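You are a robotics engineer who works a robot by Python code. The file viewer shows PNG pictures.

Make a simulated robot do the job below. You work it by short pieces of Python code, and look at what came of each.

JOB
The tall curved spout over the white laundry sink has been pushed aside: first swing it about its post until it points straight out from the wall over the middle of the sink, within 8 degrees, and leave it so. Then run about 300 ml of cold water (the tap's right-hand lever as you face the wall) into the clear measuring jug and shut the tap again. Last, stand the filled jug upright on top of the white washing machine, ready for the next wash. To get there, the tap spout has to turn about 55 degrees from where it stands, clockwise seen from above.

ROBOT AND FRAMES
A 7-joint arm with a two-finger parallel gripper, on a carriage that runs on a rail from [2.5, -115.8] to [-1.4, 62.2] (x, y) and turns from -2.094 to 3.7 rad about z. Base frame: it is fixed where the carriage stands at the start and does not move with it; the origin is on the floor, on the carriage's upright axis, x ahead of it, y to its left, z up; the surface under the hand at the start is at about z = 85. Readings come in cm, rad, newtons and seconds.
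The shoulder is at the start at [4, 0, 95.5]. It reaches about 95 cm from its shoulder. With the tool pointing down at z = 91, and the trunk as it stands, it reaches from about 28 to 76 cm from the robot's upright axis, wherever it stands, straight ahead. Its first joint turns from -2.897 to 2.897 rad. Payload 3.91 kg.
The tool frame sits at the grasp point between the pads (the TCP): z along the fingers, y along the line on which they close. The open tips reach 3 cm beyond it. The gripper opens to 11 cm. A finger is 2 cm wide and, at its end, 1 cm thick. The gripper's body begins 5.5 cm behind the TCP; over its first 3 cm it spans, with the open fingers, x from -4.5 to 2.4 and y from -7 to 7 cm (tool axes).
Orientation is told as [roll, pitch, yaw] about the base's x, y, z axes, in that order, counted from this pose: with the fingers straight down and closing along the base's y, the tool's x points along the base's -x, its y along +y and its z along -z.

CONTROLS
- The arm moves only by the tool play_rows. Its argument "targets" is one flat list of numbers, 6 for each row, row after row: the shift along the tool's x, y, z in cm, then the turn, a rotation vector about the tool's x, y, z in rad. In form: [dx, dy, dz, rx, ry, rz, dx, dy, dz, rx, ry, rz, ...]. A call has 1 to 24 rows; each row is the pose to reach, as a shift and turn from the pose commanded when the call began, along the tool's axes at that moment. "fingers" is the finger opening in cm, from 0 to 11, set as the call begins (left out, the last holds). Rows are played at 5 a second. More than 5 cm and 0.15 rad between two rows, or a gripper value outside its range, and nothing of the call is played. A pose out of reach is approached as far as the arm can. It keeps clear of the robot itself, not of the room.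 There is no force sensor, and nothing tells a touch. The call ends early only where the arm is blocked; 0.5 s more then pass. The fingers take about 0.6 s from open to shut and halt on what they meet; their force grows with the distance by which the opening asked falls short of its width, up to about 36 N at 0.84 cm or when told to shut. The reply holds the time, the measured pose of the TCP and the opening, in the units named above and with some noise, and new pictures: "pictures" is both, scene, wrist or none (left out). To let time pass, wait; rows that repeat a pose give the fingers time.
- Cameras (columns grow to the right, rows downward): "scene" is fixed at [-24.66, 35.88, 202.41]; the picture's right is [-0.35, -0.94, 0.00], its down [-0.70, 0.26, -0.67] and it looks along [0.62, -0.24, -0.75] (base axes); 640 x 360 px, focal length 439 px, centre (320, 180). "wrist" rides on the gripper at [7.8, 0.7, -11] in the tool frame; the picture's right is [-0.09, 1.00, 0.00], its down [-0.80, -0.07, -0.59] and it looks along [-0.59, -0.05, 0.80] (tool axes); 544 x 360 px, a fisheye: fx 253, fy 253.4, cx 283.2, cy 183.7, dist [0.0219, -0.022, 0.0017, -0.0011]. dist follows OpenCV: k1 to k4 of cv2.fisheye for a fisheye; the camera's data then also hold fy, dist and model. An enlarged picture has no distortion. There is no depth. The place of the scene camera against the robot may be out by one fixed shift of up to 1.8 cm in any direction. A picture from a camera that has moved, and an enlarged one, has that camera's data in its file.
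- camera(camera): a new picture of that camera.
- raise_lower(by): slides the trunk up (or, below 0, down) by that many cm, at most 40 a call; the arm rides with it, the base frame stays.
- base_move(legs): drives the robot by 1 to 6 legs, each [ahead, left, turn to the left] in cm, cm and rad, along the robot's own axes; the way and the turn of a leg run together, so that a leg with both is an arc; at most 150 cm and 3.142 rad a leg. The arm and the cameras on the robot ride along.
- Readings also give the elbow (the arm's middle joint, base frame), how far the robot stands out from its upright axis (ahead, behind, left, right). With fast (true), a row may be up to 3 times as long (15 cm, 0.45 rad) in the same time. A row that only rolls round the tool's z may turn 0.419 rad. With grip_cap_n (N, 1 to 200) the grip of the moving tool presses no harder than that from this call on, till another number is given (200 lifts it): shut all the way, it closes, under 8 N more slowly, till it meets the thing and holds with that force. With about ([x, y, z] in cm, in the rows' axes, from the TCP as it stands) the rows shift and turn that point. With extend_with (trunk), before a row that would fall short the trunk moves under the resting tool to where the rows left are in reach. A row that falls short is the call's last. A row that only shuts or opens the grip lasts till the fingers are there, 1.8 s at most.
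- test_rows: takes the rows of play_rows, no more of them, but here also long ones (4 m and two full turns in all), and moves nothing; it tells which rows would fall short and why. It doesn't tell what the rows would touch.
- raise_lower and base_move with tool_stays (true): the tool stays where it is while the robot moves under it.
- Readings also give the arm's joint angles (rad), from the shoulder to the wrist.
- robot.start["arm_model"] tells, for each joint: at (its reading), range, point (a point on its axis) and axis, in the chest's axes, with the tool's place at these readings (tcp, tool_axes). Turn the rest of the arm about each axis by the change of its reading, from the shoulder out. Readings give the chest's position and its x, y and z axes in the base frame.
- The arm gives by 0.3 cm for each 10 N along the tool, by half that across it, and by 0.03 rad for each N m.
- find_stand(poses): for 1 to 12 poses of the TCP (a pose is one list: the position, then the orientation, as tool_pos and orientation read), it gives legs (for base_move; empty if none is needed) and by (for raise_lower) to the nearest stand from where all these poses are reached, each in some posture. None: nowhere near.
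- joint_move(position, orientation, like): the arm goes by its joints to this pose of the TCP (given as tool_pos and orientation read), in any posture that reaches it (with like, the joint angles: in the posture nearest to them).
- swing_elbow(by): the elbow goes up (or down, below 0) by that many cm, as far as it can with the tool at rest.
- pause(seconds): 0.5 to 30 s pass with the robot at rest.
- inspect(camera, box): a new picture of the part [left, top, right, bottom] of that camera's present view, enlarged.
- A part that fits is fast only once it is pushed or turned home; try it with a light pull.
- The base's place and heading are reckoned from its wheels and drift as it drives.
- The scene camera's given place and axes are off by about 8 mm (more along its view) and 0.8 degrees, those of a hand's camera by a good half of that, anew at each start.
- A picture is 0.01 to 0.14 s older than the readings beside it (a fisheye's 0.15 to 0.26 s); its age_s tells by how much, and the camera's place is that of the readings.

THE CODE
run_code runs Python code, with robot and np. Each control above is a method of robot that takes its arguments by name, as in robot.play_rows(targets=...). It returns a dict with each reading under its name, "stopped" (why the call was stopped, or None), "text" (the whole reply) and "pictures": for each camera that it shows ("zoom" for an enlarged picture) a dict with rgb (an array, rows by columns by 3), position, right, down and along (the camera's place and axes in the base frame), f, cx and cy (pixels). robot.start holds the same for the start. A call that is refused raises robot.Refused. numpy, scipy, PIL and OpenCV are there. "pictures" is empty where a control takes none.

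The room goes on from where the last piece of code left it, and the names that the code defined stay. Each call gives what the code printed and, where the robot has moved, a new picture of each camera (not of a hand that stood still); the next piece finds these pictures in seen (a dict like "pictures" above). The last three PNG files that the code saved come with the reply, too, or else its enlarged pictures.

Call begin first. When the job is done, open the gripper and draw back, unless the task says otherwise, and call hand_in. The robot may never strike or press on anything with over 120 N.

Request:
begin()

```text
The code runs in /workdir/runs/start0.
t: 0.0
tool_pos: [49.16, -2.8, 128.7]
orientation: [-0.001, 0.0, -0.001]
opening: 11.02
joint angles: [0.072, 0.276, 0.012, 0.874, -0.003, 1.991, -0.059]
elbow: [17.55, -1.01, 130.94]
trunk travel left (down, up): [-40.0, 19.0]
robot x, y, heading: [-0.13, 0.01, 0.003]
stands out: [53.7, 20.9, 83.4, 137.0]
chest position: [0.04, 0.13, 95.51]
chest axes: [[1.0, 0.0, 0.0], [0.0, 1.0, 0.0], [0.0, 0.0, 1.0]]
at 0 s; pictures: scene, wrist
```

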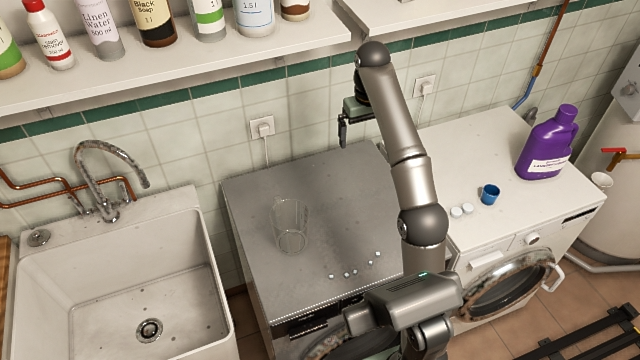

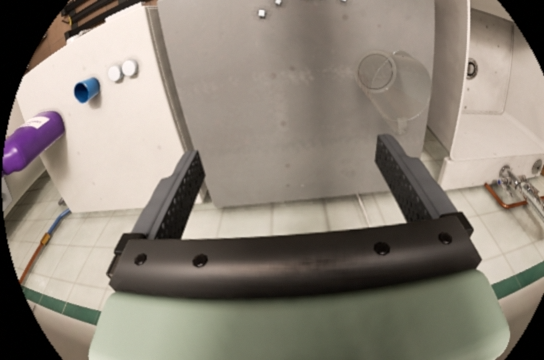

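```python
import json
from PIL import Image
print({k:v for k,v in robot.start.items() if k not in('pictures','text')})
for k,v in robot.start['pictures'].items():
    print(k,{a:b for a,b in v.items() if a!='rgb'})
def save(r,name,key='zoom'):
    Image.fromarray(r['pictures'][key]['rgb']).save(name)
r=robot.inspect(camera='scene',box=[0,110,213,270]); save(r,'a.png'); print(r['text']); print({a:b for a,b in r['pictures']['zoom'].items() if a!='rgb'}, r['pictures']['zoom']['rgb'].shape)
r=robot.inspect(camera='scene',box=[230,170,390,290]); save(r,'b.png')
r=robot.inspect(camera='scene',box=[410,80,640,260]); save(r,'c.png')
```

```text
{'stopped': None, 't': 0.0, 'tool_pos': [49.16, -2.8, 128.7], 'orientation': [-0.001, 0.0, -0.001], 'opening': 11.02, 'joint angles': [0.072, 0.276, 0.012, 0.874, -0.003, 1.991, -0.059], 'elbow': [17.55, -1.01, 130.94], 'trunk travel left (down, up)': [-40.0, 19.0], 'robot x, y, heading': [-0.13, 0.01, 0.003], 'stands out': [53.7, 20.9, 83.4, 137.0], 'chest position': [0.04, 0.13, 95.51], 'chest axes': [[1.0, 0.0, 0.0], [0.0, 1.0, 0.0], [0.0, 0.0, 1.0]], 'arm_model': {'at': [0.07103, 0.27489, 0.01274, 0.87458, -0.00367, 1.99212, -0.06004], 'range': [[-2.86234, 2.86234], [-1.46608, 2.05949], [-2.56563, 2.56563], [0.03491, 2.56563], [-2.86234, 2.86234], [-2.00713, 2.00713], [-3.00197, 3.00197]], 'point': [[4.0, 0.0, -16.0], [4.0, 0.0, 0.0], [7.09, -0.22, 10.97], [17.92, -0.94, 35.55], [26.87, -1.5, 43.71], [49.17, -2.84, 53.72], [49.17, -2.84, 46.72]], 'axis': [[0.0, 0.0, -1.0], [0.0709, 0.9975, 0.0], [0.2708, -0.0192, 0.9625], [0.0587, 0.9983, 0.0034], [0.9109, -0.055, 0.409], [0.0602, 0.9982, 0.0], [0.0, 0.0, -1.0]], 'slides': [False, False, False, False, False, False, False], 'tcp': [49.17, -2.84, 33.22], 'tool_axes': [[-1.0, 0.0003, 0.0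], [0.0003, 1.0, 0.0], [0.0, 0.0, -1.0]]}}
scene {'position': array([-24.66,  35.88, 202.41]), 'right': array([-0.3538, -0.9353,  0.    ]), 'down': array([-0.6979,  0.264 , -0.6658]), 'along': array([ 0.6227, -0.2356, -0.7461]), 'f': 439.4, 'cx': 320.0, 'cy': 180.0, 'age_s': 0.032}
wrist {'position': array([ 41.29,  -2.22, 139.9 ]), 'right': array([ 8.750e-02,  9.962e-01, -3.000e-04]), 'down': array([ 0.801 , -0.0701,  0.5946]), 'along': array([ 0.5922, -0.0522, -0.804 ]), 'f': 253.0, 'cx': 283.2, 'cy': 183.7, 'fy': 253.4, 'dist': array([ 0.0219, -0.022 ,  0.0017, -0.0011]), 'model': 'fisheye', 'age_s': 0.163}
2.25 times; it has an f, cx and cy of its own
{'position': array([-24.66,  35.88, 202.41]), 'right': array([-0.3538, -0.9353,  0.    ]), 'down': array([-0.6979,  0.264 , -0.6658]), 'along': array([ 0.6227, -0.2356, -0.7461]), 'f': 988.8, 'cx': 720.0, 'cy': 157.5, 'age_s': 0.032} (360, 640, 3)
at 0 s; pictures: a.png, b.png, c.png
```

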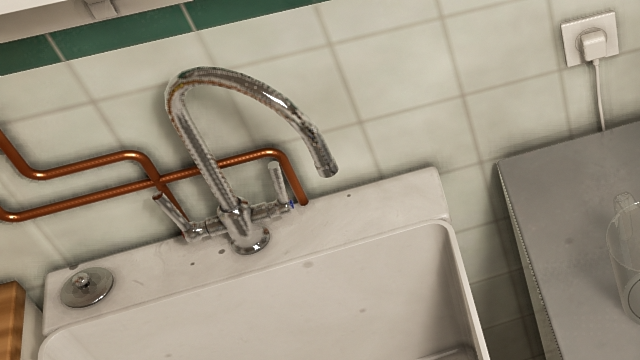

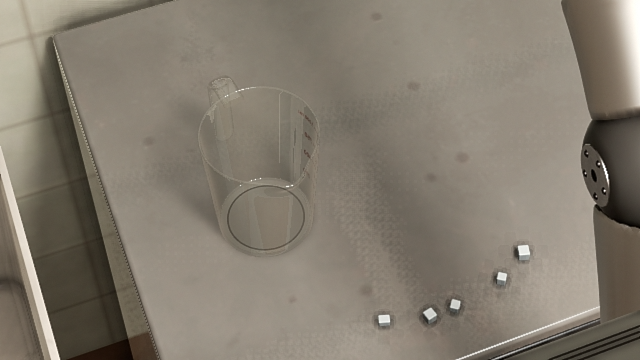

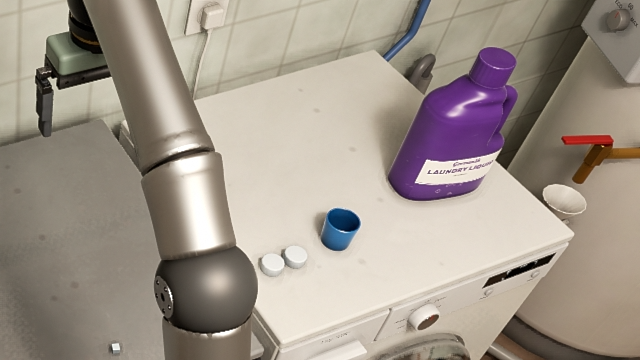

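```python
import cv2
from scipy.spatial.transform import Rotation as Rot
np.set_printoptions(precision=2,suppress=True)
def ray(c,u,v):
    if c.get('model')=='fisheye':
        K=np.array([[c['f'],0,c['cx']],[0,c['fy'],c['cy']],[0,0,1.]])
        xd=(u-c['cx'])/c['f']; yd=(v-c['cy'])/c['fy']; td=np.hypot(xd,yd); k=c['dist']; t=td
        for i in range(20):
            t=td/(1+k[0]*t**2+k[1]*t**4+k[2]*t**6+k[3]*t**8)
        s=np.sin(t)/max(td,1e-9)
        d=xd*s*np.array(c['right'])+yd*s*np.array(c['down'])+np.cos(t)*np.array(c['along'])
    else:
        d=(u-c['cx'])/c['f']*np.array(c['right'])+(v-c['cy'])/c.get('fy',c['f'])*np.array(c['down'])+np.array(c['along'])
    return np.array(c['position'],float),d/np.linalg.norm(d)
def proj(c,p):
    q=np.array(p,float)-c['position']; x,y,z=q@c['right'],q@c['down'],q@c['along']
    if c.get('model')=='fisheye':
        r=np.hypot(x,y); t=np.arctan2(r,z); k=c['dist']; td=t*(1+k[0]*t**2+k[1]*t**4+k[2]*t**6+k[3]*t**8)
        return np.array([c['cx']+c['f']*td*x/r,c['cy']+c['fy']*td*y/r])
    return np.array([c['cx']+c['f']*x/z,c['cy']+c.get('fy',c['f'])*y/z])
def onz(c,u,v,z):
    o,d=ray(c,u,v); return o+d*(z-o[2])/d[2]
def onax(c,u,v,ax,z):
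    o,d=ray(c,u,v); return o+d*(z-o[ax])/d[ax]
def tri(*obs):
    A=np.zeros((3,3));b=np.zeros(3)
    rs=[ray(*o) for o in obs]
    for o,d in rs:
        M=np.eye(3)-np.outer(d,d);A+=M;b+=M@o
    p=np.linalg.solve(A,b)
    return p,np.array([np.linalg.norm(np.cross(p-o,d)) for o,d in rs])
S0=robot.start['pictures']['scene'];W0=robot.start['pictures']['wrist']
print('jug base',tri((S0,291,242),(W0,377,71)))
print('dryer back left',tri((S0,221,181),(W0,416,188)))
print('dryer back right',tri((S0,367,140),(W0,216,208)))
print('cap',tri((S0,490,190),(W0,82,92)))
print('tabs',tri((S0,456,211),(W0,129,68)),tri((S0,467,207),(W0,115,73)))
print('drain',tri((S0,149,330),(W0,471,68)))
print('tapbase',tri((S0,111,216),(W0,507,172)))
print('plug',tri((S0,39,238),(W0,535,166)))
for n,p in dict(sinkBR=(194,185),sinkBL=(20,231),sinkinBR=(198,209),dryFL=(270,324),wBR=(507,106),wFR=(606,198),wFL=(461,255)).items():
    print(n,onz(S0,*p,85),onz(S0,*p,90))
```

```text
jug base (array([52.23, 17.11, 85.23]), array([0.54, 0.54]))
dryer back left (array([84.41, 32.19, 86.94]), array([0.61, 0.61]))
dryer back right (array([103.88, -34.8 ,  67.14]), array([0.6, 0.6]))
cap (array([ 46.1 , -53.29,  88.19]), array([0.36, 0.36]))
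tabs (array([ 44.84, -40.  ,  83.62]), array([0.02, 0.02])) (array([ 44.89, -44.4 ,  83.86]), array([0.08, 0.08]))
drain (array([54.4 , 69.  , 55.51]), array([0.26, 0.26]))
tapbase (array([80.76, 69.  , 87.95]), array([0.39, 0.39]))
plug (array([81.59, 91.67, 85.29]), array([0.03, 0.03]))
sinkBR [86.91 41.43 85.  ] [82.16 41.19 90.  ]
sinkBL [87.03 97.71 85.  ] [82.27 95.08 90.  ]
sinkinBR [75.63 42.05 85.  ] [71.36 41.79 90.  ]
dryFL [28.21 30.69 85.  ] [25.96 30.91 90.  ]
wBR [ 84.54 -89.7   85.  ] [ 79.89 -84.36  90.  ]
wFR [ 30.57 -90.67  85.  ] [ 28.22 -85.28  90.  ]
wFL [ 28.61 -31.13  85.  ] [ 26.34 -28.27  90.  ]
at 0 s; pictures: none, as the robot has not moved
```

```python
for x in (60,65,70,75):
    print(x,onax(S0,0,116,0,x),onax(S0,350,32,0,x))
def show(r):
    print({k:r[k] for k in ('stopped','t','tool_pos','orientation','opening','joint angles','elbow','robot x, y, heading','chest position','trunk travel left (down, up)') if k in r})
r=robot.base_move(legs=[[0,20,0]]);show(r)
r=robot.camera(camera='wrist');W1=r['pictures']['wrist'];save(r,'a.png','wrist')
r=robot.inspect(camera='wrist',box=[200,20,360,150]);Z1=r['pictures']['zoom'];save(r,'b.png')
print({a:b for a,b in Z1.items() if a!='rgb'})
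```

```text
60 [ 60.    70.98 146.45] [ 60.    -3.56 149.41]
65 [ 65.    73.05 143.14] [ 65.    -5.89 146.28]
70 [ 70.    75.12 139.84] [ 70.    -8.22 143.15]
75 [ 75.    77.19 136.53] [ 75.   -10.55 140.02]
{'stopped': None, 't': 1.7, 'tool_pos': [48.65, 16.91, 128.75], 'orientation': [-0.001, 0.0, -0.003], 'opening': 11.02, 'joint angles': [0.072, 0.276, 0.012, 0.874, -0.003, 1.991, -0.059], 'elbow': [17.52, 18.76, 130.91], 'robot x, y, heading': [-0.42, 19.83, -0.004], 'chest position': [-0.35, 19.79, 95.43], 'trunk travel left (down, up)': [-40.0, 19.0]}
{'position': array([ 40.94,  17.53, 139.77]), 'right': array([ 0.09,  1.  , -0.  ]), 'down': array([ 0.8 , -0.07,  0.59]), 'along': array([ 0.59, -0.05, -0.8 ]), 'f': 712.0, 'cx': 283.6, 'cy': 598.2, 'age_s': 0.17}
at 2 s; pictures: scene, wrist, a.png, b.png
```

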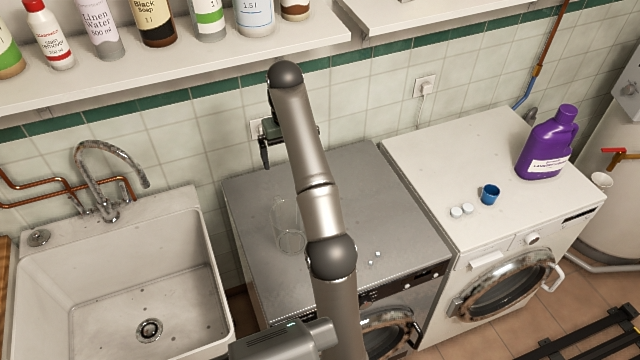

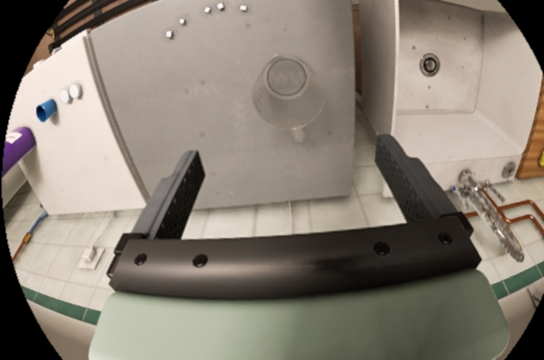

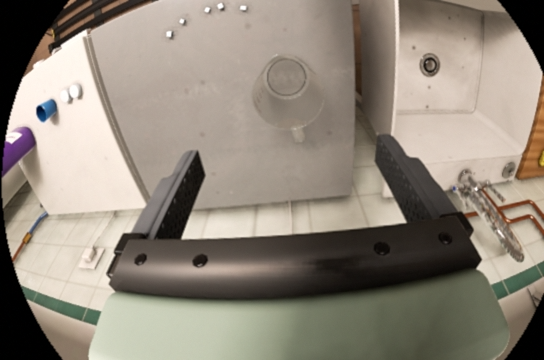

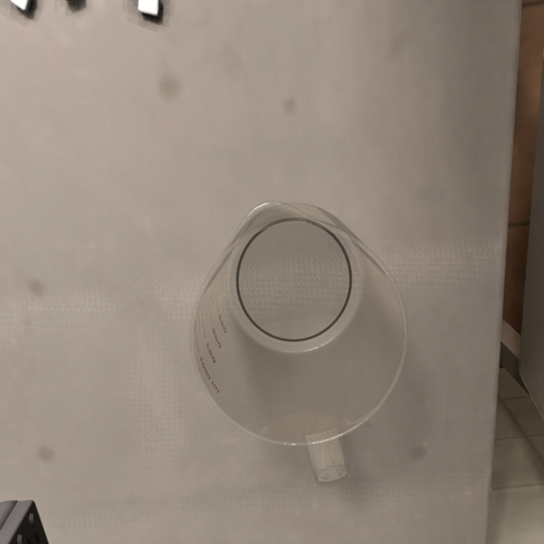

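```python
r=robot.base_move(legs=[[0,22,0]]);show(r)
r=robot.camera(camera='wrist');W2=r['pictures']['wrist']
r=robot.inspect(camera='wrist',box=[360,140,520,300]);Z2=r['pictures']['zoom'];save(r,'a.png')
r=robot.inspect(camera='wrist',box=[140,40,250,150]);Z2j=r['pictures']['zoom'];save(r,'b.png')
```

```text
{'stopped': None, 't': 3.6, 'tool_pos': [48.15, 38.6, 128.76], 'orientation': [-0.001, 0.0, -0.003], 'opening': 11.02, 'joint angles': [0.072, 0.276, 0.012, 0.874, -0.003, 1.991, -0.059], 'elbow': [17.31, 40.57, 130.84], 'robot x, y, heading': [-1.08, 41.69, -0.004], 'chest position': [-0.93, 41.61, 95.57], 'trunk travel left (down, up)': [-40.0, 19.0]}
at 4 s; pictures: scene, wrist, a.png, b.png
```

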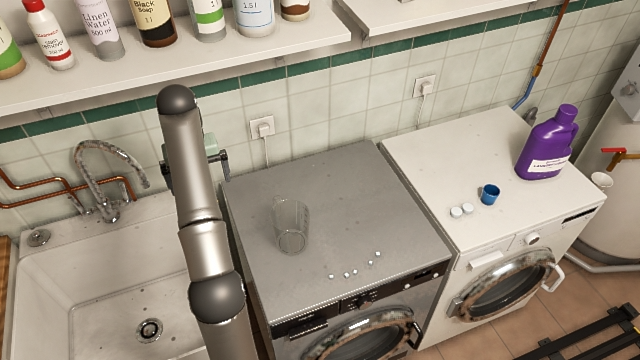

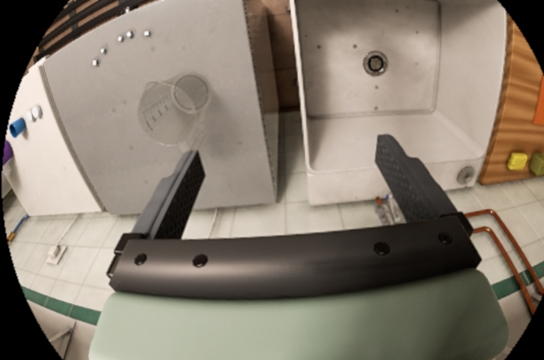

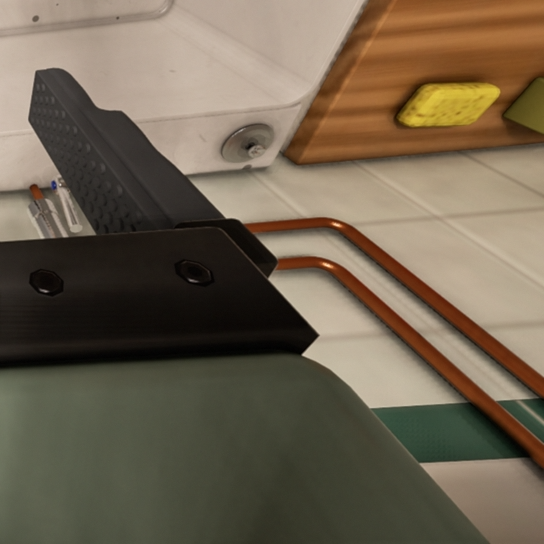

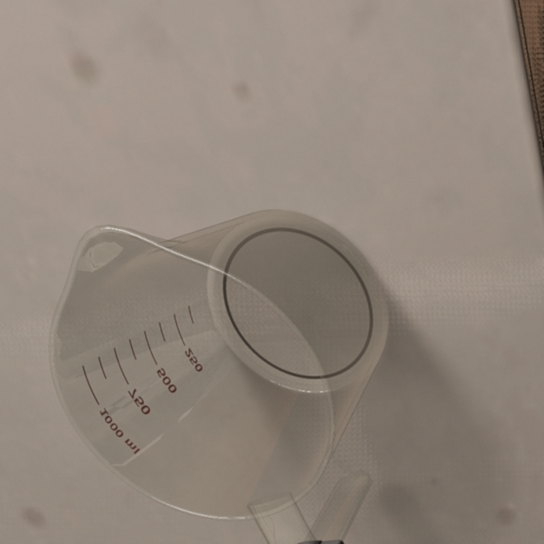

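```python
R0=np.diag([-1.,1,-1])
def Rof(o): return Rot.from_euler('xyz',o).as_matrix()@R0
def oriof(R): return Rot.from_matrix(R@R0).as_euler('xyz')
ST={}
def upd(r,reset=False):
    ST['r']=r; ST['p']=np.array(r['tool_pos']); ST['R']=Rof(r['orientation'])
    if reset or r.get('stopped') or 'cp' not in ST:
        ST['cp']=ST['p'].copy(); ST['cR']=ST['R'].copy()
    return r
def rows_for(poses):
    p0,Rc=ST['cp'],ST['cR']; out=[]
    for p,R in poses:
        out+=list(Rc.T@(np.array(p)-p0))+list(Rot.from_matrix(Rc.T@R).as_rotvec())
    return [float(x) for x in out]
def interp(p1,R1,step=3.,rstep=0.1,p0=None,Ra=None,ease=False):
    p0=ST['cp'] if p0 is None else p0; Ra=ST['cR'] if Ra is None else Ra
    p1=np.array(p1,float); rv=Rot.from_matrix(Ra.T@R1).as_rotvec()
    n=max(1,int(np.ceil(max(np.linalg.norm(p1-p0)/step,np.linalg.norm(rv)/rstep)*(1.57 if ease else 1))))
    ss=[(i+1)/n for i in range(n)]
    if ease: ss=[0.5-0.5*np.cos(np.pi*s) for s in ss]
    return [(p0+(p1-p0)*s,Ra@Rot.from_rotvec(rv*s).as_matrix()) for s in ss]
def play(poses,**kw):
    for i in range(0,len(poses),24):
        ch=poses[i:i+24]
        r=robot.play_rows(targets=rows_for(ch),**kw)
        ST['cp'],ST['cR']=np.array(ch[-1][0],float),ch[-1][1]
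        upd(r)
        err=np.linalg.norm(ST['p']-ST['cp'])
        if r.get('stopped') or err>1.5:
            print('!!',r['text']); upd(r,True); return r
    return r
def goto(p=None,R=None,step=3.,rstep=0.1,ease=False,**kw):
    p=ST['cp'] if p is None else p; R=ST['cR'] if R is None else R
    return play(interp(p,R,step,rstep,ease=ease),**kw)
def test(poses):
    r=robot.test_rows(targets=rows_for(poses)); print(r['text']); return r
def grip(w,n=3,**kw): return play([(ST['cp'],ST['cR'])]*n,fingers=w,**kw)
def bmove(legs,**kw): return upd(robot.base_move(legs=legs,**kw),True)
def cam(name='wrist',fn=None):
    r=robot.camera(camera=name)
    if fn: save(r,fn,name)
    return r['pictures'][name]
def zoom(name,box,fn=None):
    r=robot.inspect(camera=name,box=[int(b) for b in box])
    if fn: save(r,fn)
    return r['pictures']['zoom']
def zoomat(name,c,p,h,fn=None):
    u,v=proj(c,p); W=544 if name=='wrist' else 640
    hw=h if name=='wrist' else h*16/9
    u=np.clip(u,hw,W-hw); v=np.clip(v,h,360-h)
    return zoom(name,[u-hw,v-h,u+hw,v+h],fn)
r=bmove([[0,18,0]]);show(r)
test([([52,60,122],Rof([0,-0.75,0]))])
```

```text
{'stopped': None, 't': 5.2, 'tool_pos': [47.92, 55.94, 128.72], 'orientation': [-0.001, 0.0, -0.003], 'opening': 11.02, 'joint angles': [0.072, 0.276, 0.012, 0.874, -0.003, 1.991, -0.059], 'elbow': [16.4, 57.9, 130.88], 'robot x, y, heading': [-1.13, 58.78, -0.001], 'chest position': [-1.17, 58.9, 95.42], 'trunk travel left (down, up)': [-40.0, 19.0]}
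every row is in reach
at 5 s; pictures: scene, wrist
```

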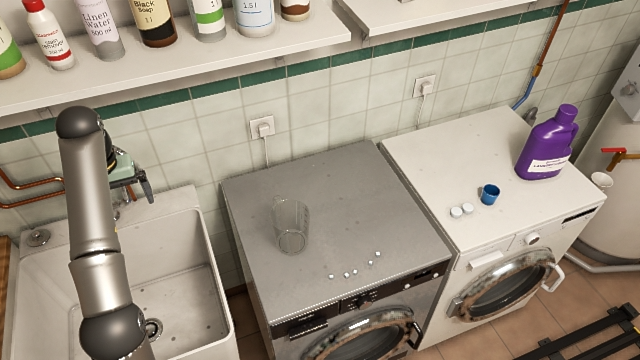

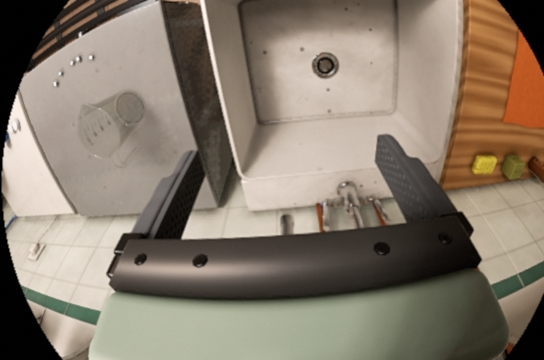

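```python
W3=seen['wrist']
r=goto([52,55,120],Rof([0,-0.8,0]));show(r)
W4=cam('wrist','a.png'); Z4=zoomat('wrist',W4,[76,66,102],80,'b.png')
r=goto([52,75,120],Rof([0,-0.8,0]));show(r)
W5=cam('wrist'); Z5=zoomat('wrist',W5,[76,66,102],80,'c.png')
```

```text
{'stopped': None, 't': 7.5, 'tool_pos': [52.14, 54.97, 120.18], 'orientation': [0.003, -0.801, -0.003], 'opening': 11.02, 'joint angles': [0.093, -0.134, -0.021, 1.791, 0.127, 0.691, -0.176], 'elbow': [1.27, 59.0, 133.9], 'robot x, y, heading': [-1.3, 58.95, -0.002], 'chest position': [-1.24, 59.05, 95.49], 'trunk travel left (down, up)': [-40.0, 19.0]}
{'stopped': None, 't': 10.0, 'tool_pos': [51.87, 75.13, 120.2], 'orientation': [0.004, -0.801, -0.003], 'opening': 11.02, 'joint angles': [-0.003, -0.056, 0.414, 1.705, -0.396, 0.777, 0.607], 'elbow': [3.71, 60.68, 133.31], 'robot x, y, heading': [-1.3, 58.95, -0.002], 'chest position': [-1.25, 59.05, 95.49], 'trunk travel left (down, up)': [-40.0, 19.0]}
at 10 s; pictures: scene, wrist, a.png, b.png, c.png
```

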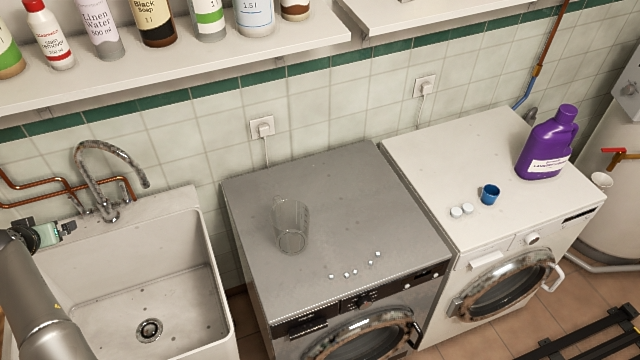

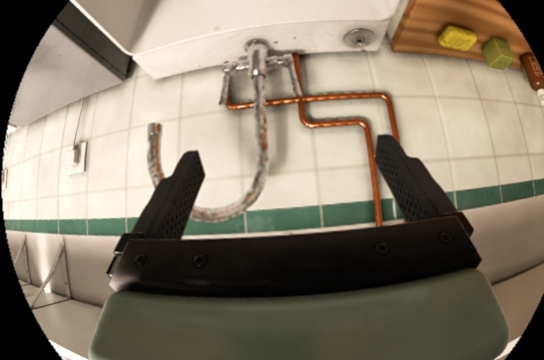

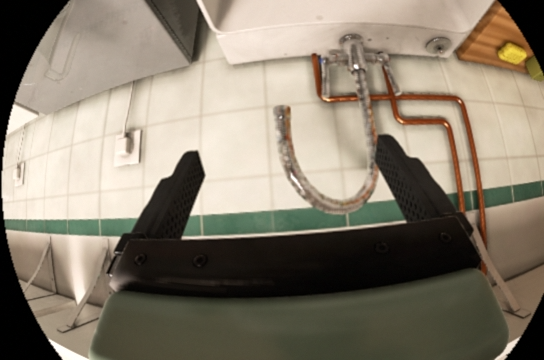

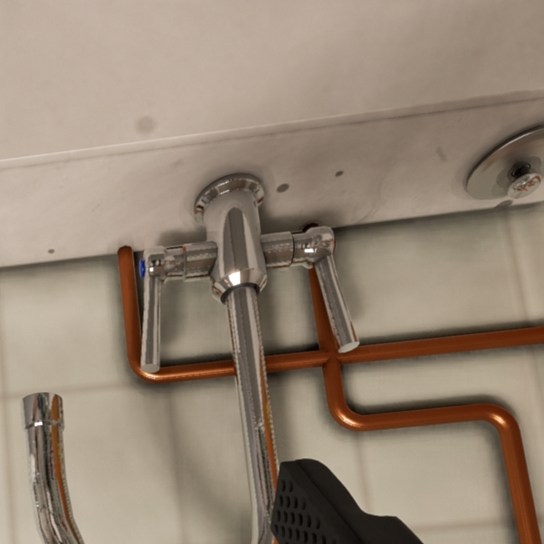

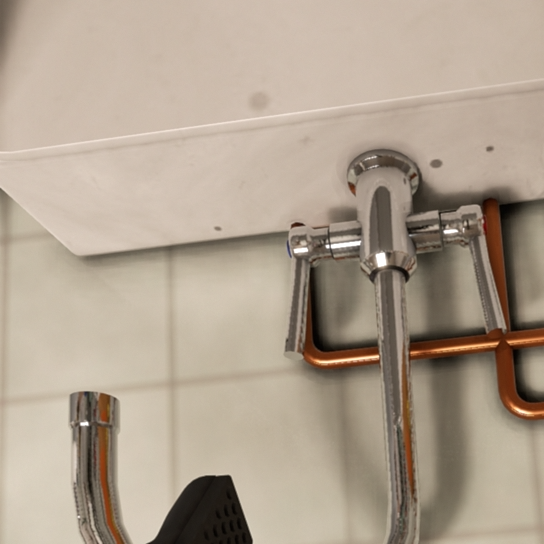

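```python
F={'nozzle':((42,396),(95,396)),'coldtip':((150,367),(294,354)),'hottip':((348,346),(497,334)),'coldhub':((155,262),(302,243)),'hothub':((318,244),(470,221)),
'postcollar':((241,287),(390,270)),'spotA':((283,188),(436,163)),'spotB':((339,174),(489,149)),'spotC':((51,251),(218,228)),'spotD':((146,125),(260,101)),'flange':((229,200),(383,175))}
for k,(a,b) in F.items(): print(k,tri((Z4,*a),(Z5,*b)))
print('apex',tri((W4,335,207),(W5,215,215)))
SZ=zoom('scene',[50,130,190,230],'a.png')
print('nozzle scene',tri((Z4,42,396),(Z5,95,396),(S0,146,186)))
```

```text
nozzle (array([ 72.04,  54.35, 106.72]), array([0.17, 0.17]))
coldtip (array([83.17, 62.54, 99.79]), array([0.06, 0.06]))
hottip (array([83.07, 77.67, 99.69]), array([0.11, 0.11]))
coldhub (array([82.58, 63.62, 91.35]), array([0.05, 0.05]))
hothub (array([82.59, 76.32, 91.09]), array([0.06, 0.06]))
postcollar (array([82.84, 70.12, 94.05]), array([0.07, 0.07]))
spotA (array([82.32, 74.11, 86.25]), array([0.02, 0.02]))
spotB (array([81.5 , 78.1 , 86.25]), array([0.02, 0.02]))
spotC (array([86.62, 55.48, 86.42]), array([0.02, 0.02]))
spotD (array([76.48, 62.83, 85.09]), array([0.02, 0.02]))
flange (array([82.82, 70.01, 86.37]), array([0.03, 0.03]))
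apex (array([ 80.41,  61.61, 121.2 ]), array([0.15, 0.15]))
nozzle scene (array([ 71.88,  54.06, 106.47]), array([0.31, 0.54, 0.79]))
at 10 s; pictures: a.png
```

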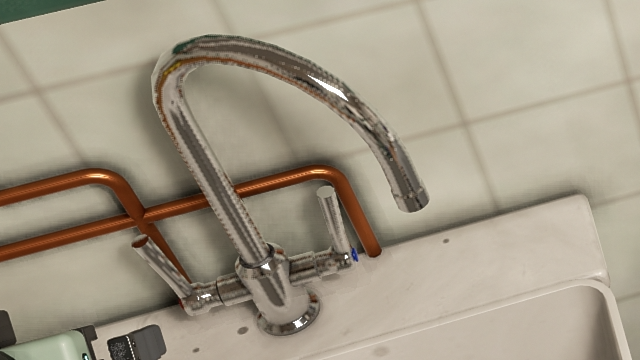

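```python
POST=np.array([82.82,70.05,0]);NOZ=np.array([72.04,54.35,109.5])
yaw0=np.arctan2(*(POST-NOZ)[[1,0]]);print(np.degrees(yaw0),np.hypot(*(POST-NOZ)[:2]))
Rg=Rof([0,-1.15,yaw0]); pre=NOZ-9*Rg[:,2]
def rotz(a): return Rot.from_euler('z',a).as_matrix()
def arc(p,R,c,ax,ang,n):
    out=[]
    for i in range(1,n+1):
        Q=Rot.from_rotvec(np.array(ax,float)*ang*i/n).as_matrix(); out.append((c+Q@(p-c),Q@R))
    return out
print(pre)
test([([54,50,118],Rof([0,-1.0,0.3])),(pre,Rg),(NOZ,Rg)]+arc(NOZ,Rg,POST,[0,0,1],-0.95,6))
r=goto([54,50,118],Rof([0,-1.0,0.3]),fingers=6);
r=goto(pre,Rg);show(r)
W6=cam('wrist');Z6=zoomat('wrist',W6,NOZ,90,'a.png')
print(proj(Z6,NOZ),proj(Z6,[72.04,54.35,106.72]))
```

```text
55.525565037659206 19.044642291206195
[ 67.39  47.58 113.18]
every row is in reach
{'stopped': None, 't': 14.2, 'tool_pos': [67.32, 47.59, 113.2], 'orientation': [0.003, -1.151, 0.972], 'opening': 6.01, 'joint angles': [0.248, 0.614, -0.365, 1.18, 1.37, 1.491, -1.738], 'elbow': [26.56, 51.65, 124.42], 'robot x, y, heading': [-1.3, 58.95, -0.002], 'chest position': [-1.27, 59.06, 95.49], 'trunk travel left (down, up)': [-40.0, 19.0]}
[275.11 311.08] [267.9  221.58]
at 14 s; pictures: scene, wrist, a.png
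```

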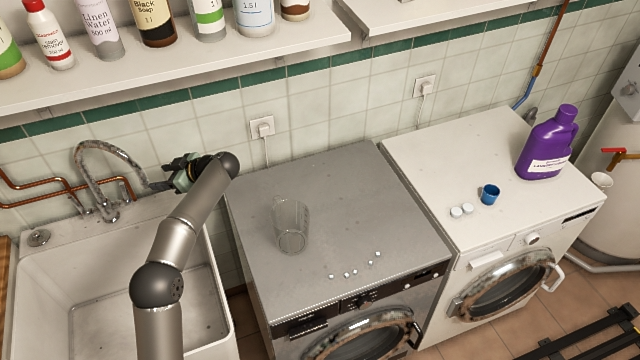

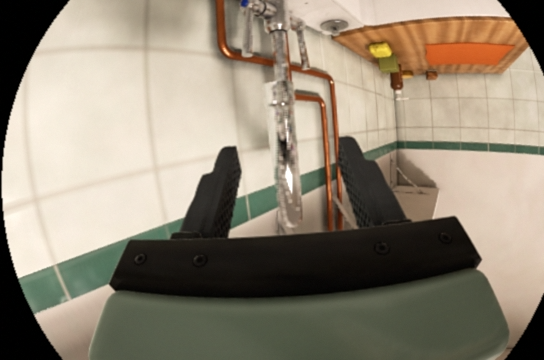

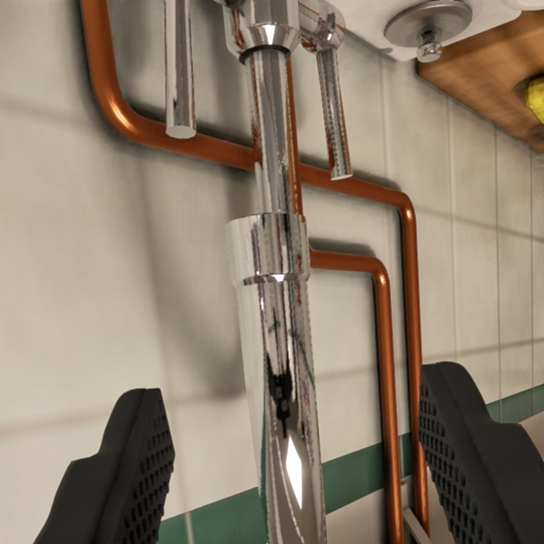

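```python
r=goto(NOZ,Rg,step=2);show(r)
r=grip(0,n=6,grip_cap_n=6);show(r)
```

```text
{'stopped': None, 't': 15.7, 'tool_pos': [71.89, 54.38, 109.42], 'orientation': [0.004, -1.155, 0.967], 'opening': 6.01, 'joint angles': [0.148, 0.675, -0.316, 1.168, 1.393, 1.339, -1.737], 'elbow': [28.9, 53.73, 122.97], 'robot x, y, heading': [-1.3, 58.95, -0.002], 'chest position': [-1.26, 59.04, 95.49], 'trunk travel left (down, up)': [-40.0, 19.0]}
{'stopped': None, 't': 19.4, 'tool_pos': [71.89, 54.39, 109.43], 'orientation': [0.002, -1.154, 0.968], 'opening': 2.29, 'joint angles': [0.148, 0.675, -0.314, 1.169, 1.393, 1.337, -1.738], 'elbow': [28.9, 53.73, 122.97], 'robot x, y, heading': [-1.3, 58.95, -0.002], 'chest position': [-1.26, 59.05, 95.49], 'trunk travel left (down, up)': [-40.0, 19.0]}
at 19 s; pictures: scene, wrist
```

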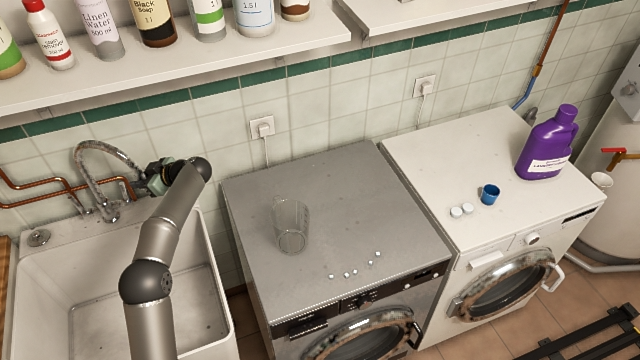

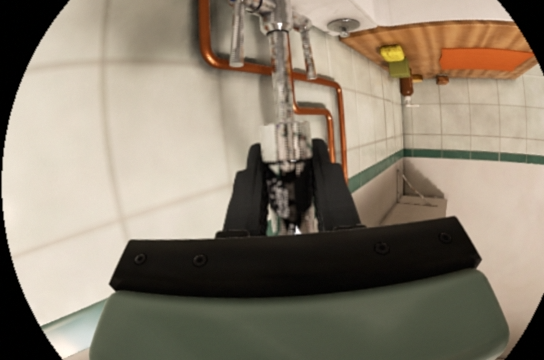

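```python
path=arc(ST['cp'],ST['cR'],POST,[0,0,1],-np.radians(54.7),22)
r=play(path[:8]);show(r)
if not r['stopped']:
    r=play(path[8:]);show(r)
print(ST['cp'])
```

```text
{'stopped': None, 't': 21.4, 'tool_pos': [67.26, 59.17, 109.45], 'orientation': [-0.001, -1.159, 0.62], 'opening': 2.32, 'joint angles': [-0.068, 0.361, -0.358, 1.679, 1.531, 0.859, -1.813], 'elbow': [19.3, 58.75, 129.92], 'robot x, y, heading': [-1.3, 58.95, -0.002], 'chest position': [-1.24, 59.07, 95.45], 'trunk travel left (down, up)': [-40.0, 19.0]}
{'stopped': None, 't': 24.6, 'tool_pos': [63.6, 69.78, 109.54], 'orientation': [0.0, -1.15, 0.014], 'opening': 2.32, 'joint angles': [-1.126, 0.3, -1.035, 1.911, 2.829, 0.07, -2.555], 'elbow': [10.96, 69.37, 131.21], 'robot x, y, heading': [-1.3, 58.95, -0.002], 'chest position': [-1.26, 59.06, 95.45], 'trunk travel left (down, up)': [-40.0, 19.0]}
[ 63.78  69.78 109.5 ]
at 25 s; pictures: scene, wrist
```

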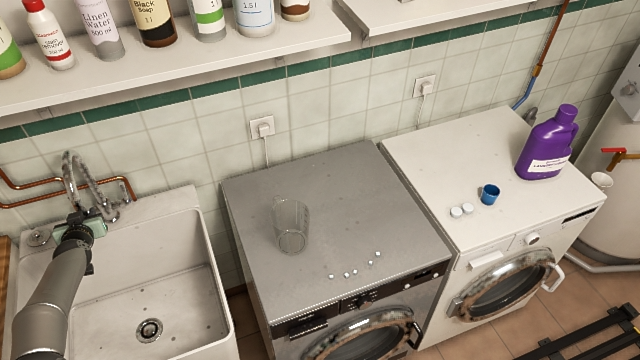

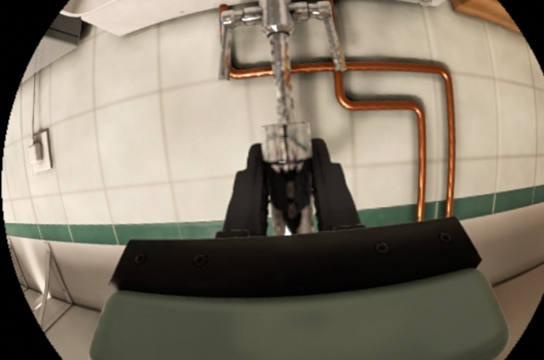

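```python
r=grip(7,n=4);show(r)
back=ST['cp']-8*ST['cR'][:,2]
test(interp(back,ST['cR'],2))
test(interp(back,Rof([0,-0.8,0.014]),2))
```

```text
{'stopped': None, 't': 25.9, 'tool_pos': [63.65, 69.71, 109.48], 'orientation': [0.0, -1.15, 0.016], 'opening': 6.98, 'joint angles': [-1.126, 0.3, -1.037, 1.911, 2.824, 0.07, -2.553], 'elbow': [11.42, 69.24, 131.08], 'robot x, y, heading': [-1.3, 58.95, -0.002], 'chest position': [-1.25, 59.05, 95.45], 'trunk travel left (down, up)': [-40.0, 19.0]}
every row is in reach
every row is in reach
at 26 s; pictures: scene, wrist
```

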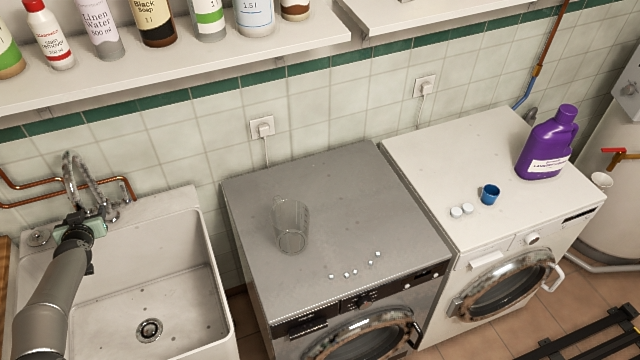

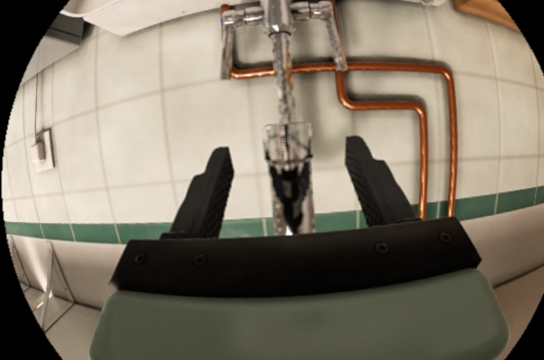

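```python
r=goto(back,ST['cR'],step=2);show(r)
W7=cam('wrist');Z7=zoomat('wrist',W7,[70,69.8,104],80,'a.png')
print(proj(Z7,[63.78,69.78,106.72]),proj(Z7,[82.84,70.12,94.05]))
```

```text
{'stopped': None, 't': 27.8, 'tool_pos': [56.53, 69.75, 112.66], 'orientation': [0.0, -1.15, 0.016], 'opening': 6.98, 'joint angles': [-1.904, 0.241, -1.773, 2.054, 2.803, 0.0, -2.545], 'elbow': [3.48, 67.88, 132.52], 'robot x, y, heading': [-1.3, 58.95, -0.002], 'chest position': [-1.25, 59.06, 95.45], 'trunk travel left (down, up)': [-40.0, 19.0]}
[275.7  341.39] [276.54 154.35]
at 28 s; pictures: scene, wrist, a.png
```

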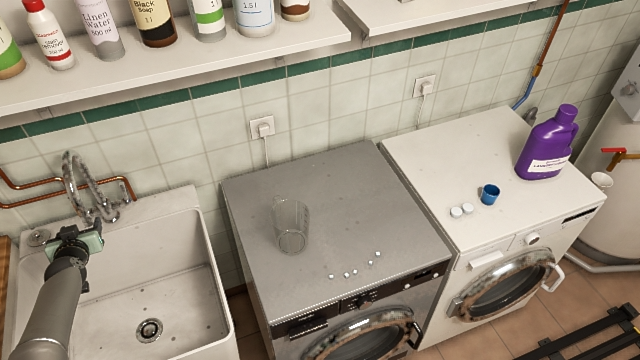

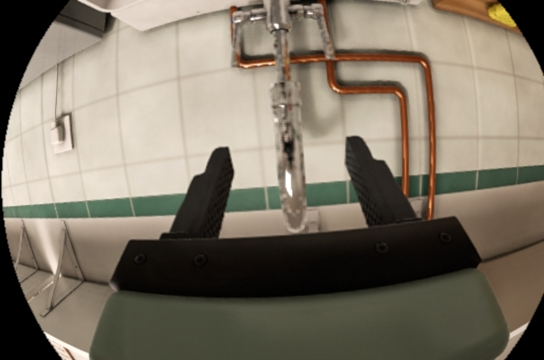

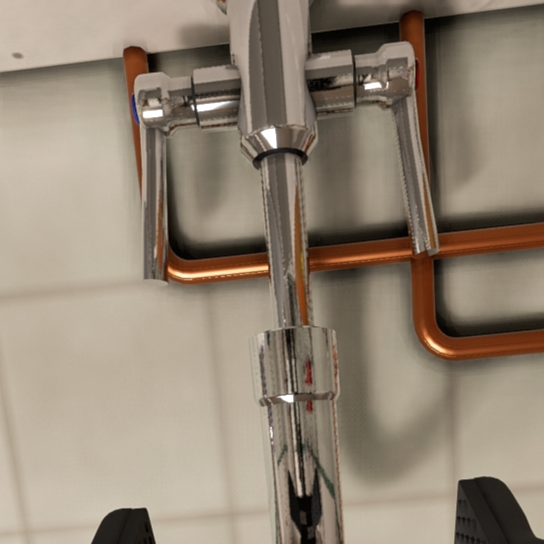

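```python
AM=robot.start['arm_model']
def fk(q,chest=None,axes=None):
    chest=np.array(ST['r']['chest position']) if chest is None else np.array(chest)
    A=np.array(ST['r']['chest axes']).T if axes is None else axes
    T=np.eye(4); pts=[]
    for i in range(7):
        p=np.array(AM['point'][i]);a=np.array(AM['axis'][i]);a=a/np.linalg.norm(a)
        pts.append(T[:3,:3]@p+T[:3,3])
        Q=Rot.from_rotvec(a*(q[i]-AM['at'][i])).as_matrix();M=np.eye(4);M[:3,:3]=Q;M[:3,3]=p-Q@p;T=T@M
    tcp=T[:3,:3]@np.array(AM['tcp'])+T[:3,3];R=T[:3,:3]@np.array(AM['tool_axes']).T
    return chest+A@tcp,A@R,np.array([chest+A@p for p in pts])
p,R,pts=fk(ST['r']['joint angles']);print(p,oriof(R),pts)
test([([48,62,120],Rof([0,-0.9,0.0]))])
r=goto([48,62,120],Rof([0,-0.9,0.0]));show(r)
```

```text
[ 56.57  69.94 112.78] [-0.   -1.15  0.02] [[  2.75  59.05  79.45]
 [  2.75  59.05  95.45]
 [  1.86  61.63 106.52]
 [  3.53  68.15 132.53]
 [ 15.52  69.3  131.16]
 [ 37.86  69.64 121.16]
 [ 44.25  69.74 118.3 ]]
every row is in reach
{'stopped': None, 't': 30.6, 'tool_pos': [47.82, 62.08, 119.9], 'orientation': [0.007, -0.901, -0.009], 'opening': 6.98, 'joint angles': [-1.798, 0.653, -2.288, 1.969, 1.052, 0.902, -0.761], 'elbow': [0.76, 80.38, 126.91], 'robot x, y, heading': [-1.3, 58.95, -0.002], 'chest position': [-1.3, 58.9, 95.42], 'trunk travel left (down, up)': [-40.0, 19.0]}
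at 31 s; pictures: scene, wrist
```

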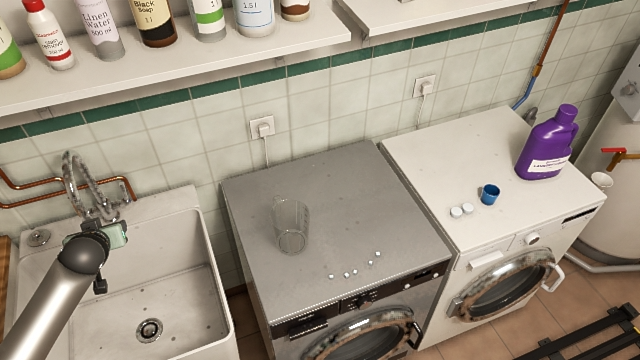

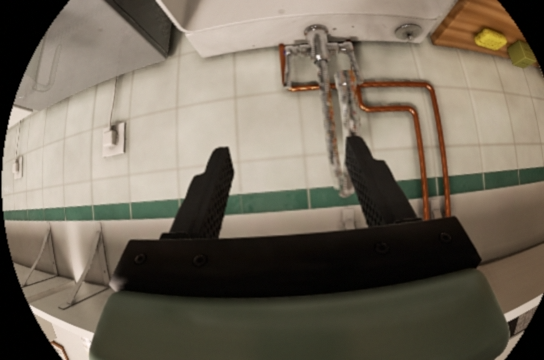

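```python
from scipy.optimize import least_squares
LO=np.array([a for a,b in AM['range']]);HI=np.array([b for a,b in AM['range']])
def ik(p,R,like,chest=None,axes=None,w=0.05):
    like=np.clip(np.array(like,float),LO+1e-3,HI-1e-3)
    def f(q):
        a,B,_=fk(q,chest,axes); return np.r_[a-p,30*Rot.from_matrix(R.T@B).as_rotvec(),w*(q-like)]
    s=least_squares(f,like,bounds=(LO,HI)); return s.x,np.linalg.norm(s.fun[:6])
W8=cam('wrist');Z8=zoomat('wrist',W8,[70,69.8,104],80,'a.png')
q0=np.array(ST['r']['joint angles']);q1,e=ik(np.array([44,60,118.]),Rof([0,-0.3,0]),[0,0,0,1.5,0,1.3,0]);print(q1,e)
for s in np.linspace(0,1,9):
    p,R,pts=fk(q0+(q1-q0)*s);print(p,oriof(R),pts[3],pts[5])
```

```text
[-0.01 -0.12  0.02  1.68 -0.01  1.28  0.03] 3.15440754869712e-05
[ 47.76  62.13 119.93] [ 0.   -0.9  -0.01] [  0.74  80.12 127.11] [ 31.67  62.13 132.63]
[ 50.37  60.85 112.06] [ 0.05 -0.65 -0.05] [  6.08  77.65 128.51] [ 37.96  60.5  128.37]
[ 51.13  60.03 106.31] [ 0.1  -0.44 -0.08] [  9.94  74.09 129.7 ] [ 42.31  58.65 124.76]
[ 50.89  59.77 103.16] [ 0.15 -0.28 -0.09] [ 12.11  69.98 130.73] [ 44.96  57.12 122.61]
[ 50.21  59.81 102.66] [ 0.19 -0.19 -0.07] [ 12.56  65.88 131.65] [ 46.17  56.12 122.42]
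[ 49.29  59.83 104.47] [ 0.21 -0.15 -0.05] [ 11.43  62.32 132.44] [ 46.07  55.71 124.29]
[ 48.05  59.72 108.07] [ 0.19 -0.17 -0.03] [  9.    59.76 133.08] [ 44.63  55.99 127.94]
[ 46.3   59.64 112.81] [ 0.12 -0.22 -0.01] [  5.68  58.57 133.49] [ 41.84  57.27 132.67]
[ 44.  60. 118.] [ 0.  -0.3  0. ] [  1.98  58.96 133.6 ] [ 37.94  60.   137.58]
at 31 s; pictures: a.png
```

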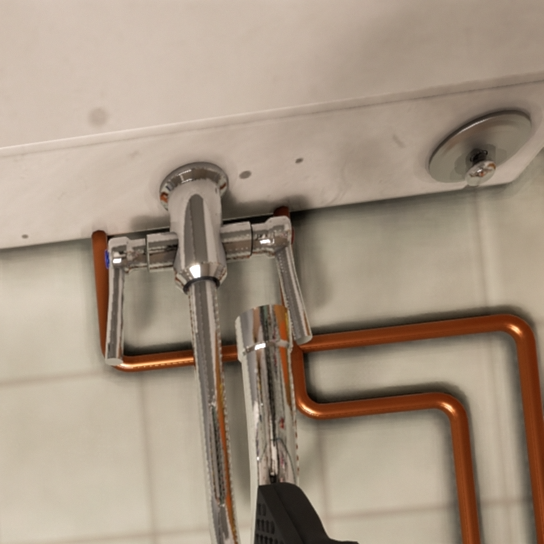

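```python
print('noz',tri((Z7,293,333),(Z8,262,312)),'coldtip',tri((Z7,155,279),(Z8,114,360)),tri((Z7,155,279),(Z8,114,360),(Z4,150,367),(Z5,294,354),(Z6,181,131)))
try:
    r=upd(robot.joint_move(position=[44,60,118],orientation=[0,-0.3,0],like=[float(x) for x in q1]),True);show(r)
except robot.Refused as e: print(e)
```

```text
noz (array([ 63.75,  70.18, 106.44]), array([0.16, 0.16])) coldtip (array([83.82, 62.59, 99.31]), array([0.06, 0.06])) (array([83.14, 62.62, 99.68]), array([0.21, 0.13, 0.09, 0.19, 0.08]))
{'stopped': None, 't': 35.3, 'tool_pos': [43.96, 60.05, 117.89], 'orientation': [0.005, -0.297, -0.007], 'opening': 6.98, 'joint angles': [-0.089, -0.119, -0.051, 1.686, -0.016, 1.274, 0.044], 'elbow': [2.12, 58.6, 133.98], 'robot x, y, heading': [-1.3, 58.95, -0.002], 'chest position': [-1.3, 58.9, 95.45], 'trunk travel left (down, up)': [-40.0, 19.0]}
at 35 s; pictures: scene, wrist
```

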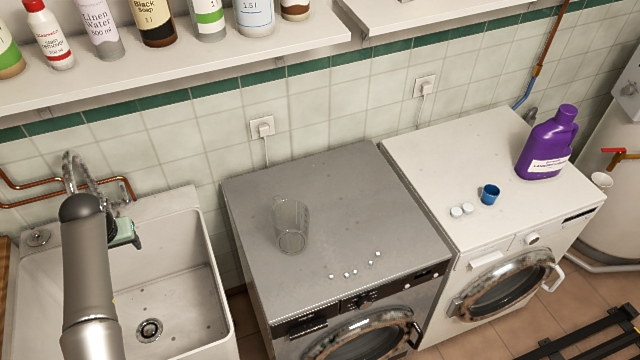

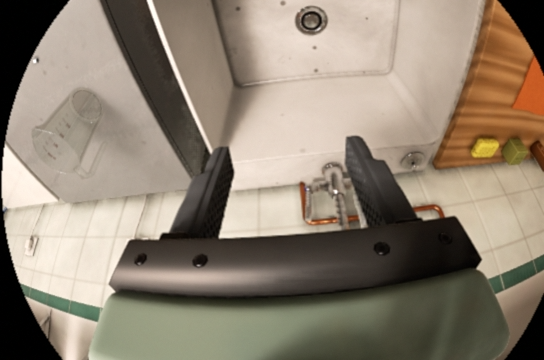

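```python
r=goto([45,58,104],Rof([0,0.15,0]),fingers=11);show(r)
W9=cam('wrist','a.png');Z9=zoomat('wrist',W9,[56,70,56],90,'b.png')
r=goto([45,80,104],Rof([0,0.15,0]));show(r)
W10=cam('wrist');Z10=zoomat('wrist',W10,[56,70,56],90,'c.png')
```

```text
{'stopped': None, 't': 36.8, 'tool_pos': [44.87, 57.86, 104.06], 'orientation': [-0.005, 0.147, 0.007], 'opening': 10.94, 'joint angles': [-0.056, 0.161, -0.084, 1.74, 0.002, 1.386, -0.037], 'elbow': [12.39, 59.41, 132.15], 'robot x, y, heading': [-1.3, 58.95, -0.002], 'chest position': [-1.34, 58.9, 95.45], 'trunk travel left (down, up)': [-40.0, 19.0]}
{'stopped': None, 't': 38.9, 'tool_pos': [44.83, 79.81, 104.05], 'orientation': [-0.007, 0.146, 0.005], 'opening': 10.94, 'joint angles': [-0.305, 0.284, 0.169, 1.576, 0.012, 1.421, 0.459], 'elbow': [15.97, 63.79, 130.64], 'robot x, y, heading': [-1.3, 58.95, -0.002], 'chest position': [-1.3, 58.89, 95.4], 'trunk travel left (down, up)': [-40.0, 19.0]}
at 39 s; pictures: scene, wrist, a.png, b.png, c.png
```

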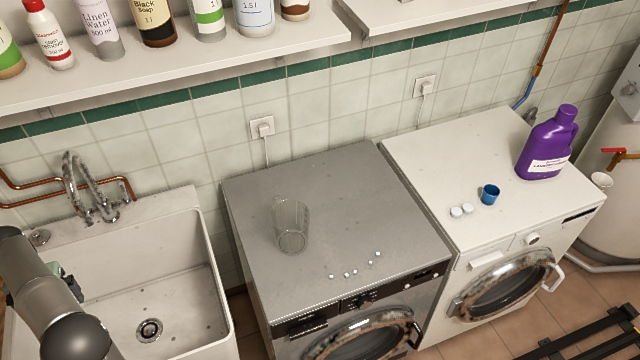

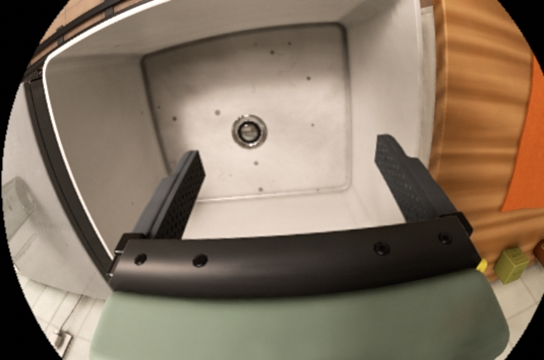

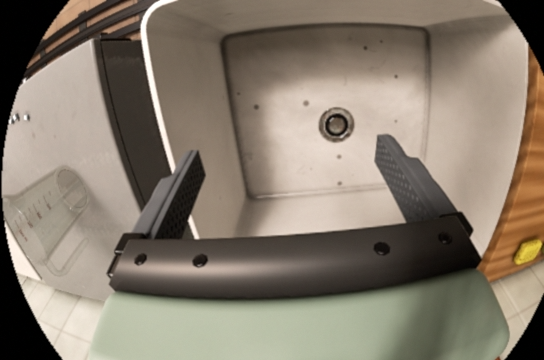

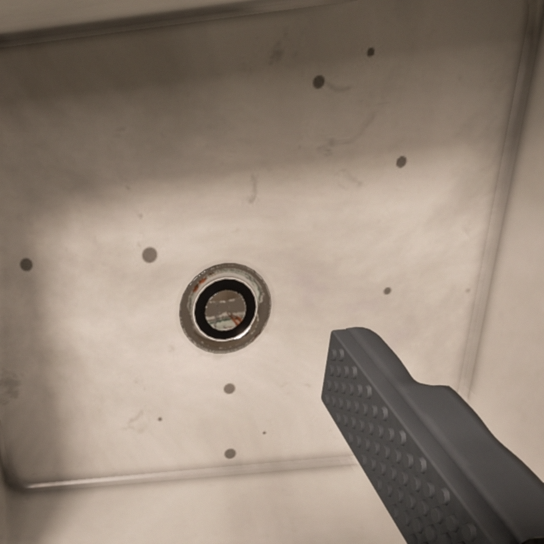

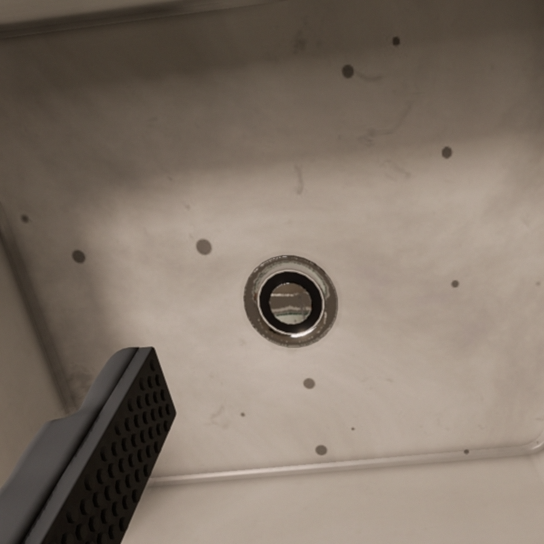

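```python
for k,(a,b) in dict(s1=((318,82),(348,71)),s2=((401,161),(447,152)),s3=((149,255),(204,246)),s4=((26,264),(79,256)),s5=((229,388),(309,383)),s6=((230,454),(321,450)),s7=((387,291),(455,284)),dr=((225,308),(291,301)),drb=((226,353),(297,347))).items():
    print(k,tri((Z9,*a),(Z10,*b)))
for uv in [(25,487),(340,462)]: print('back floor edge',onz(Z9,*uv,56))
for uv in [(150,482),(535,447)]: print('back floor edge',onz(Z10,*uv,56))
for uv in [(225,38),(428,28),(248,196)]: print('floor corner',onz(W9,*uv,56))
for uv in [(145,20),(155,100),(170,165),(165,0)]: print('rim',onz(W9,*uv,86.3))
for uv in [(50,58),(100,22),(160,0),(47,80),(105,243)]: print('rim',onz(W10,*uv,86.3))
for uv in [(0,152),(543,80)]: print('back rim',onz(Z5,*uv,86.3))
for uv in [(80,255),(543,193)]: print('back edge',onz(Z5,*uv,86.3))
print(robot.find_stand(poses=[[58.5,70,67,0,0,0],[58.5,70,95,0,0,0]])['text'])
```

```text
s1 (array([36.7 , 77.  , 55.34]), array([0.08, 0.08]))
s2 (array([43.46, 84.98, 55.29]), array([0.11, 0.11]))
s3 (array([49.8 , 62.14, 55.38]), array([0.07, 0.07]))
s4 (array([49.75, 50.16, 55.49]), array([0.12, 0.12]))
s5 (array([64.24, 70.16, 55.42]), array([0.11, 0.11]))
s6 (array([72.21, 70.45, 55.51]), array([0.07, 0.07]))
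s7 (array([55.08, 85.4 , 55.37]), array([0.1, 0.1]))
dr (array([55.54, 69.54, 55.45]), array([0.1, 0.1]))
drb (array([60.  , 69.6 , 56.21]), array([0.09, 0.09]))
back floor edge [74.54 46.78 56.  ]
back floor edge [73.77 82.67 56.  ]
back floor edge [74.8  50.92 56.  ]
back floor edge [73.23 93.47 56.  ]
floor corner [32.1 44.7 56. ]
floor corner [30.14 93.88 56.  ]
floor corner [73.9  44.81 56.  ]
rim [30.68 41.69 86.3 ]
rim [41.33 41.41 86.3 ]
rim [50.53 41.35 86.3 ]
rim [28.86 44.74 86.3 ]
rim [29.53 43.58 86.3 ]
rim [28.26 55.99 86.3 ]
rim [28.56 65.84 86.3 ]
rim [32.86 41.82 86.3 ]
rim [65.38 42.32 86.3 ]
back rim [76.95 44.29 86.3 ]
back rim [76.09 81.66 86.3 ]
back edge [88.42 42.42 86.3 ]
back edge [86.66 82.43 86.3 ]
legs: []
by: 0.0
at 39 s; pictures: scene, wrist
```

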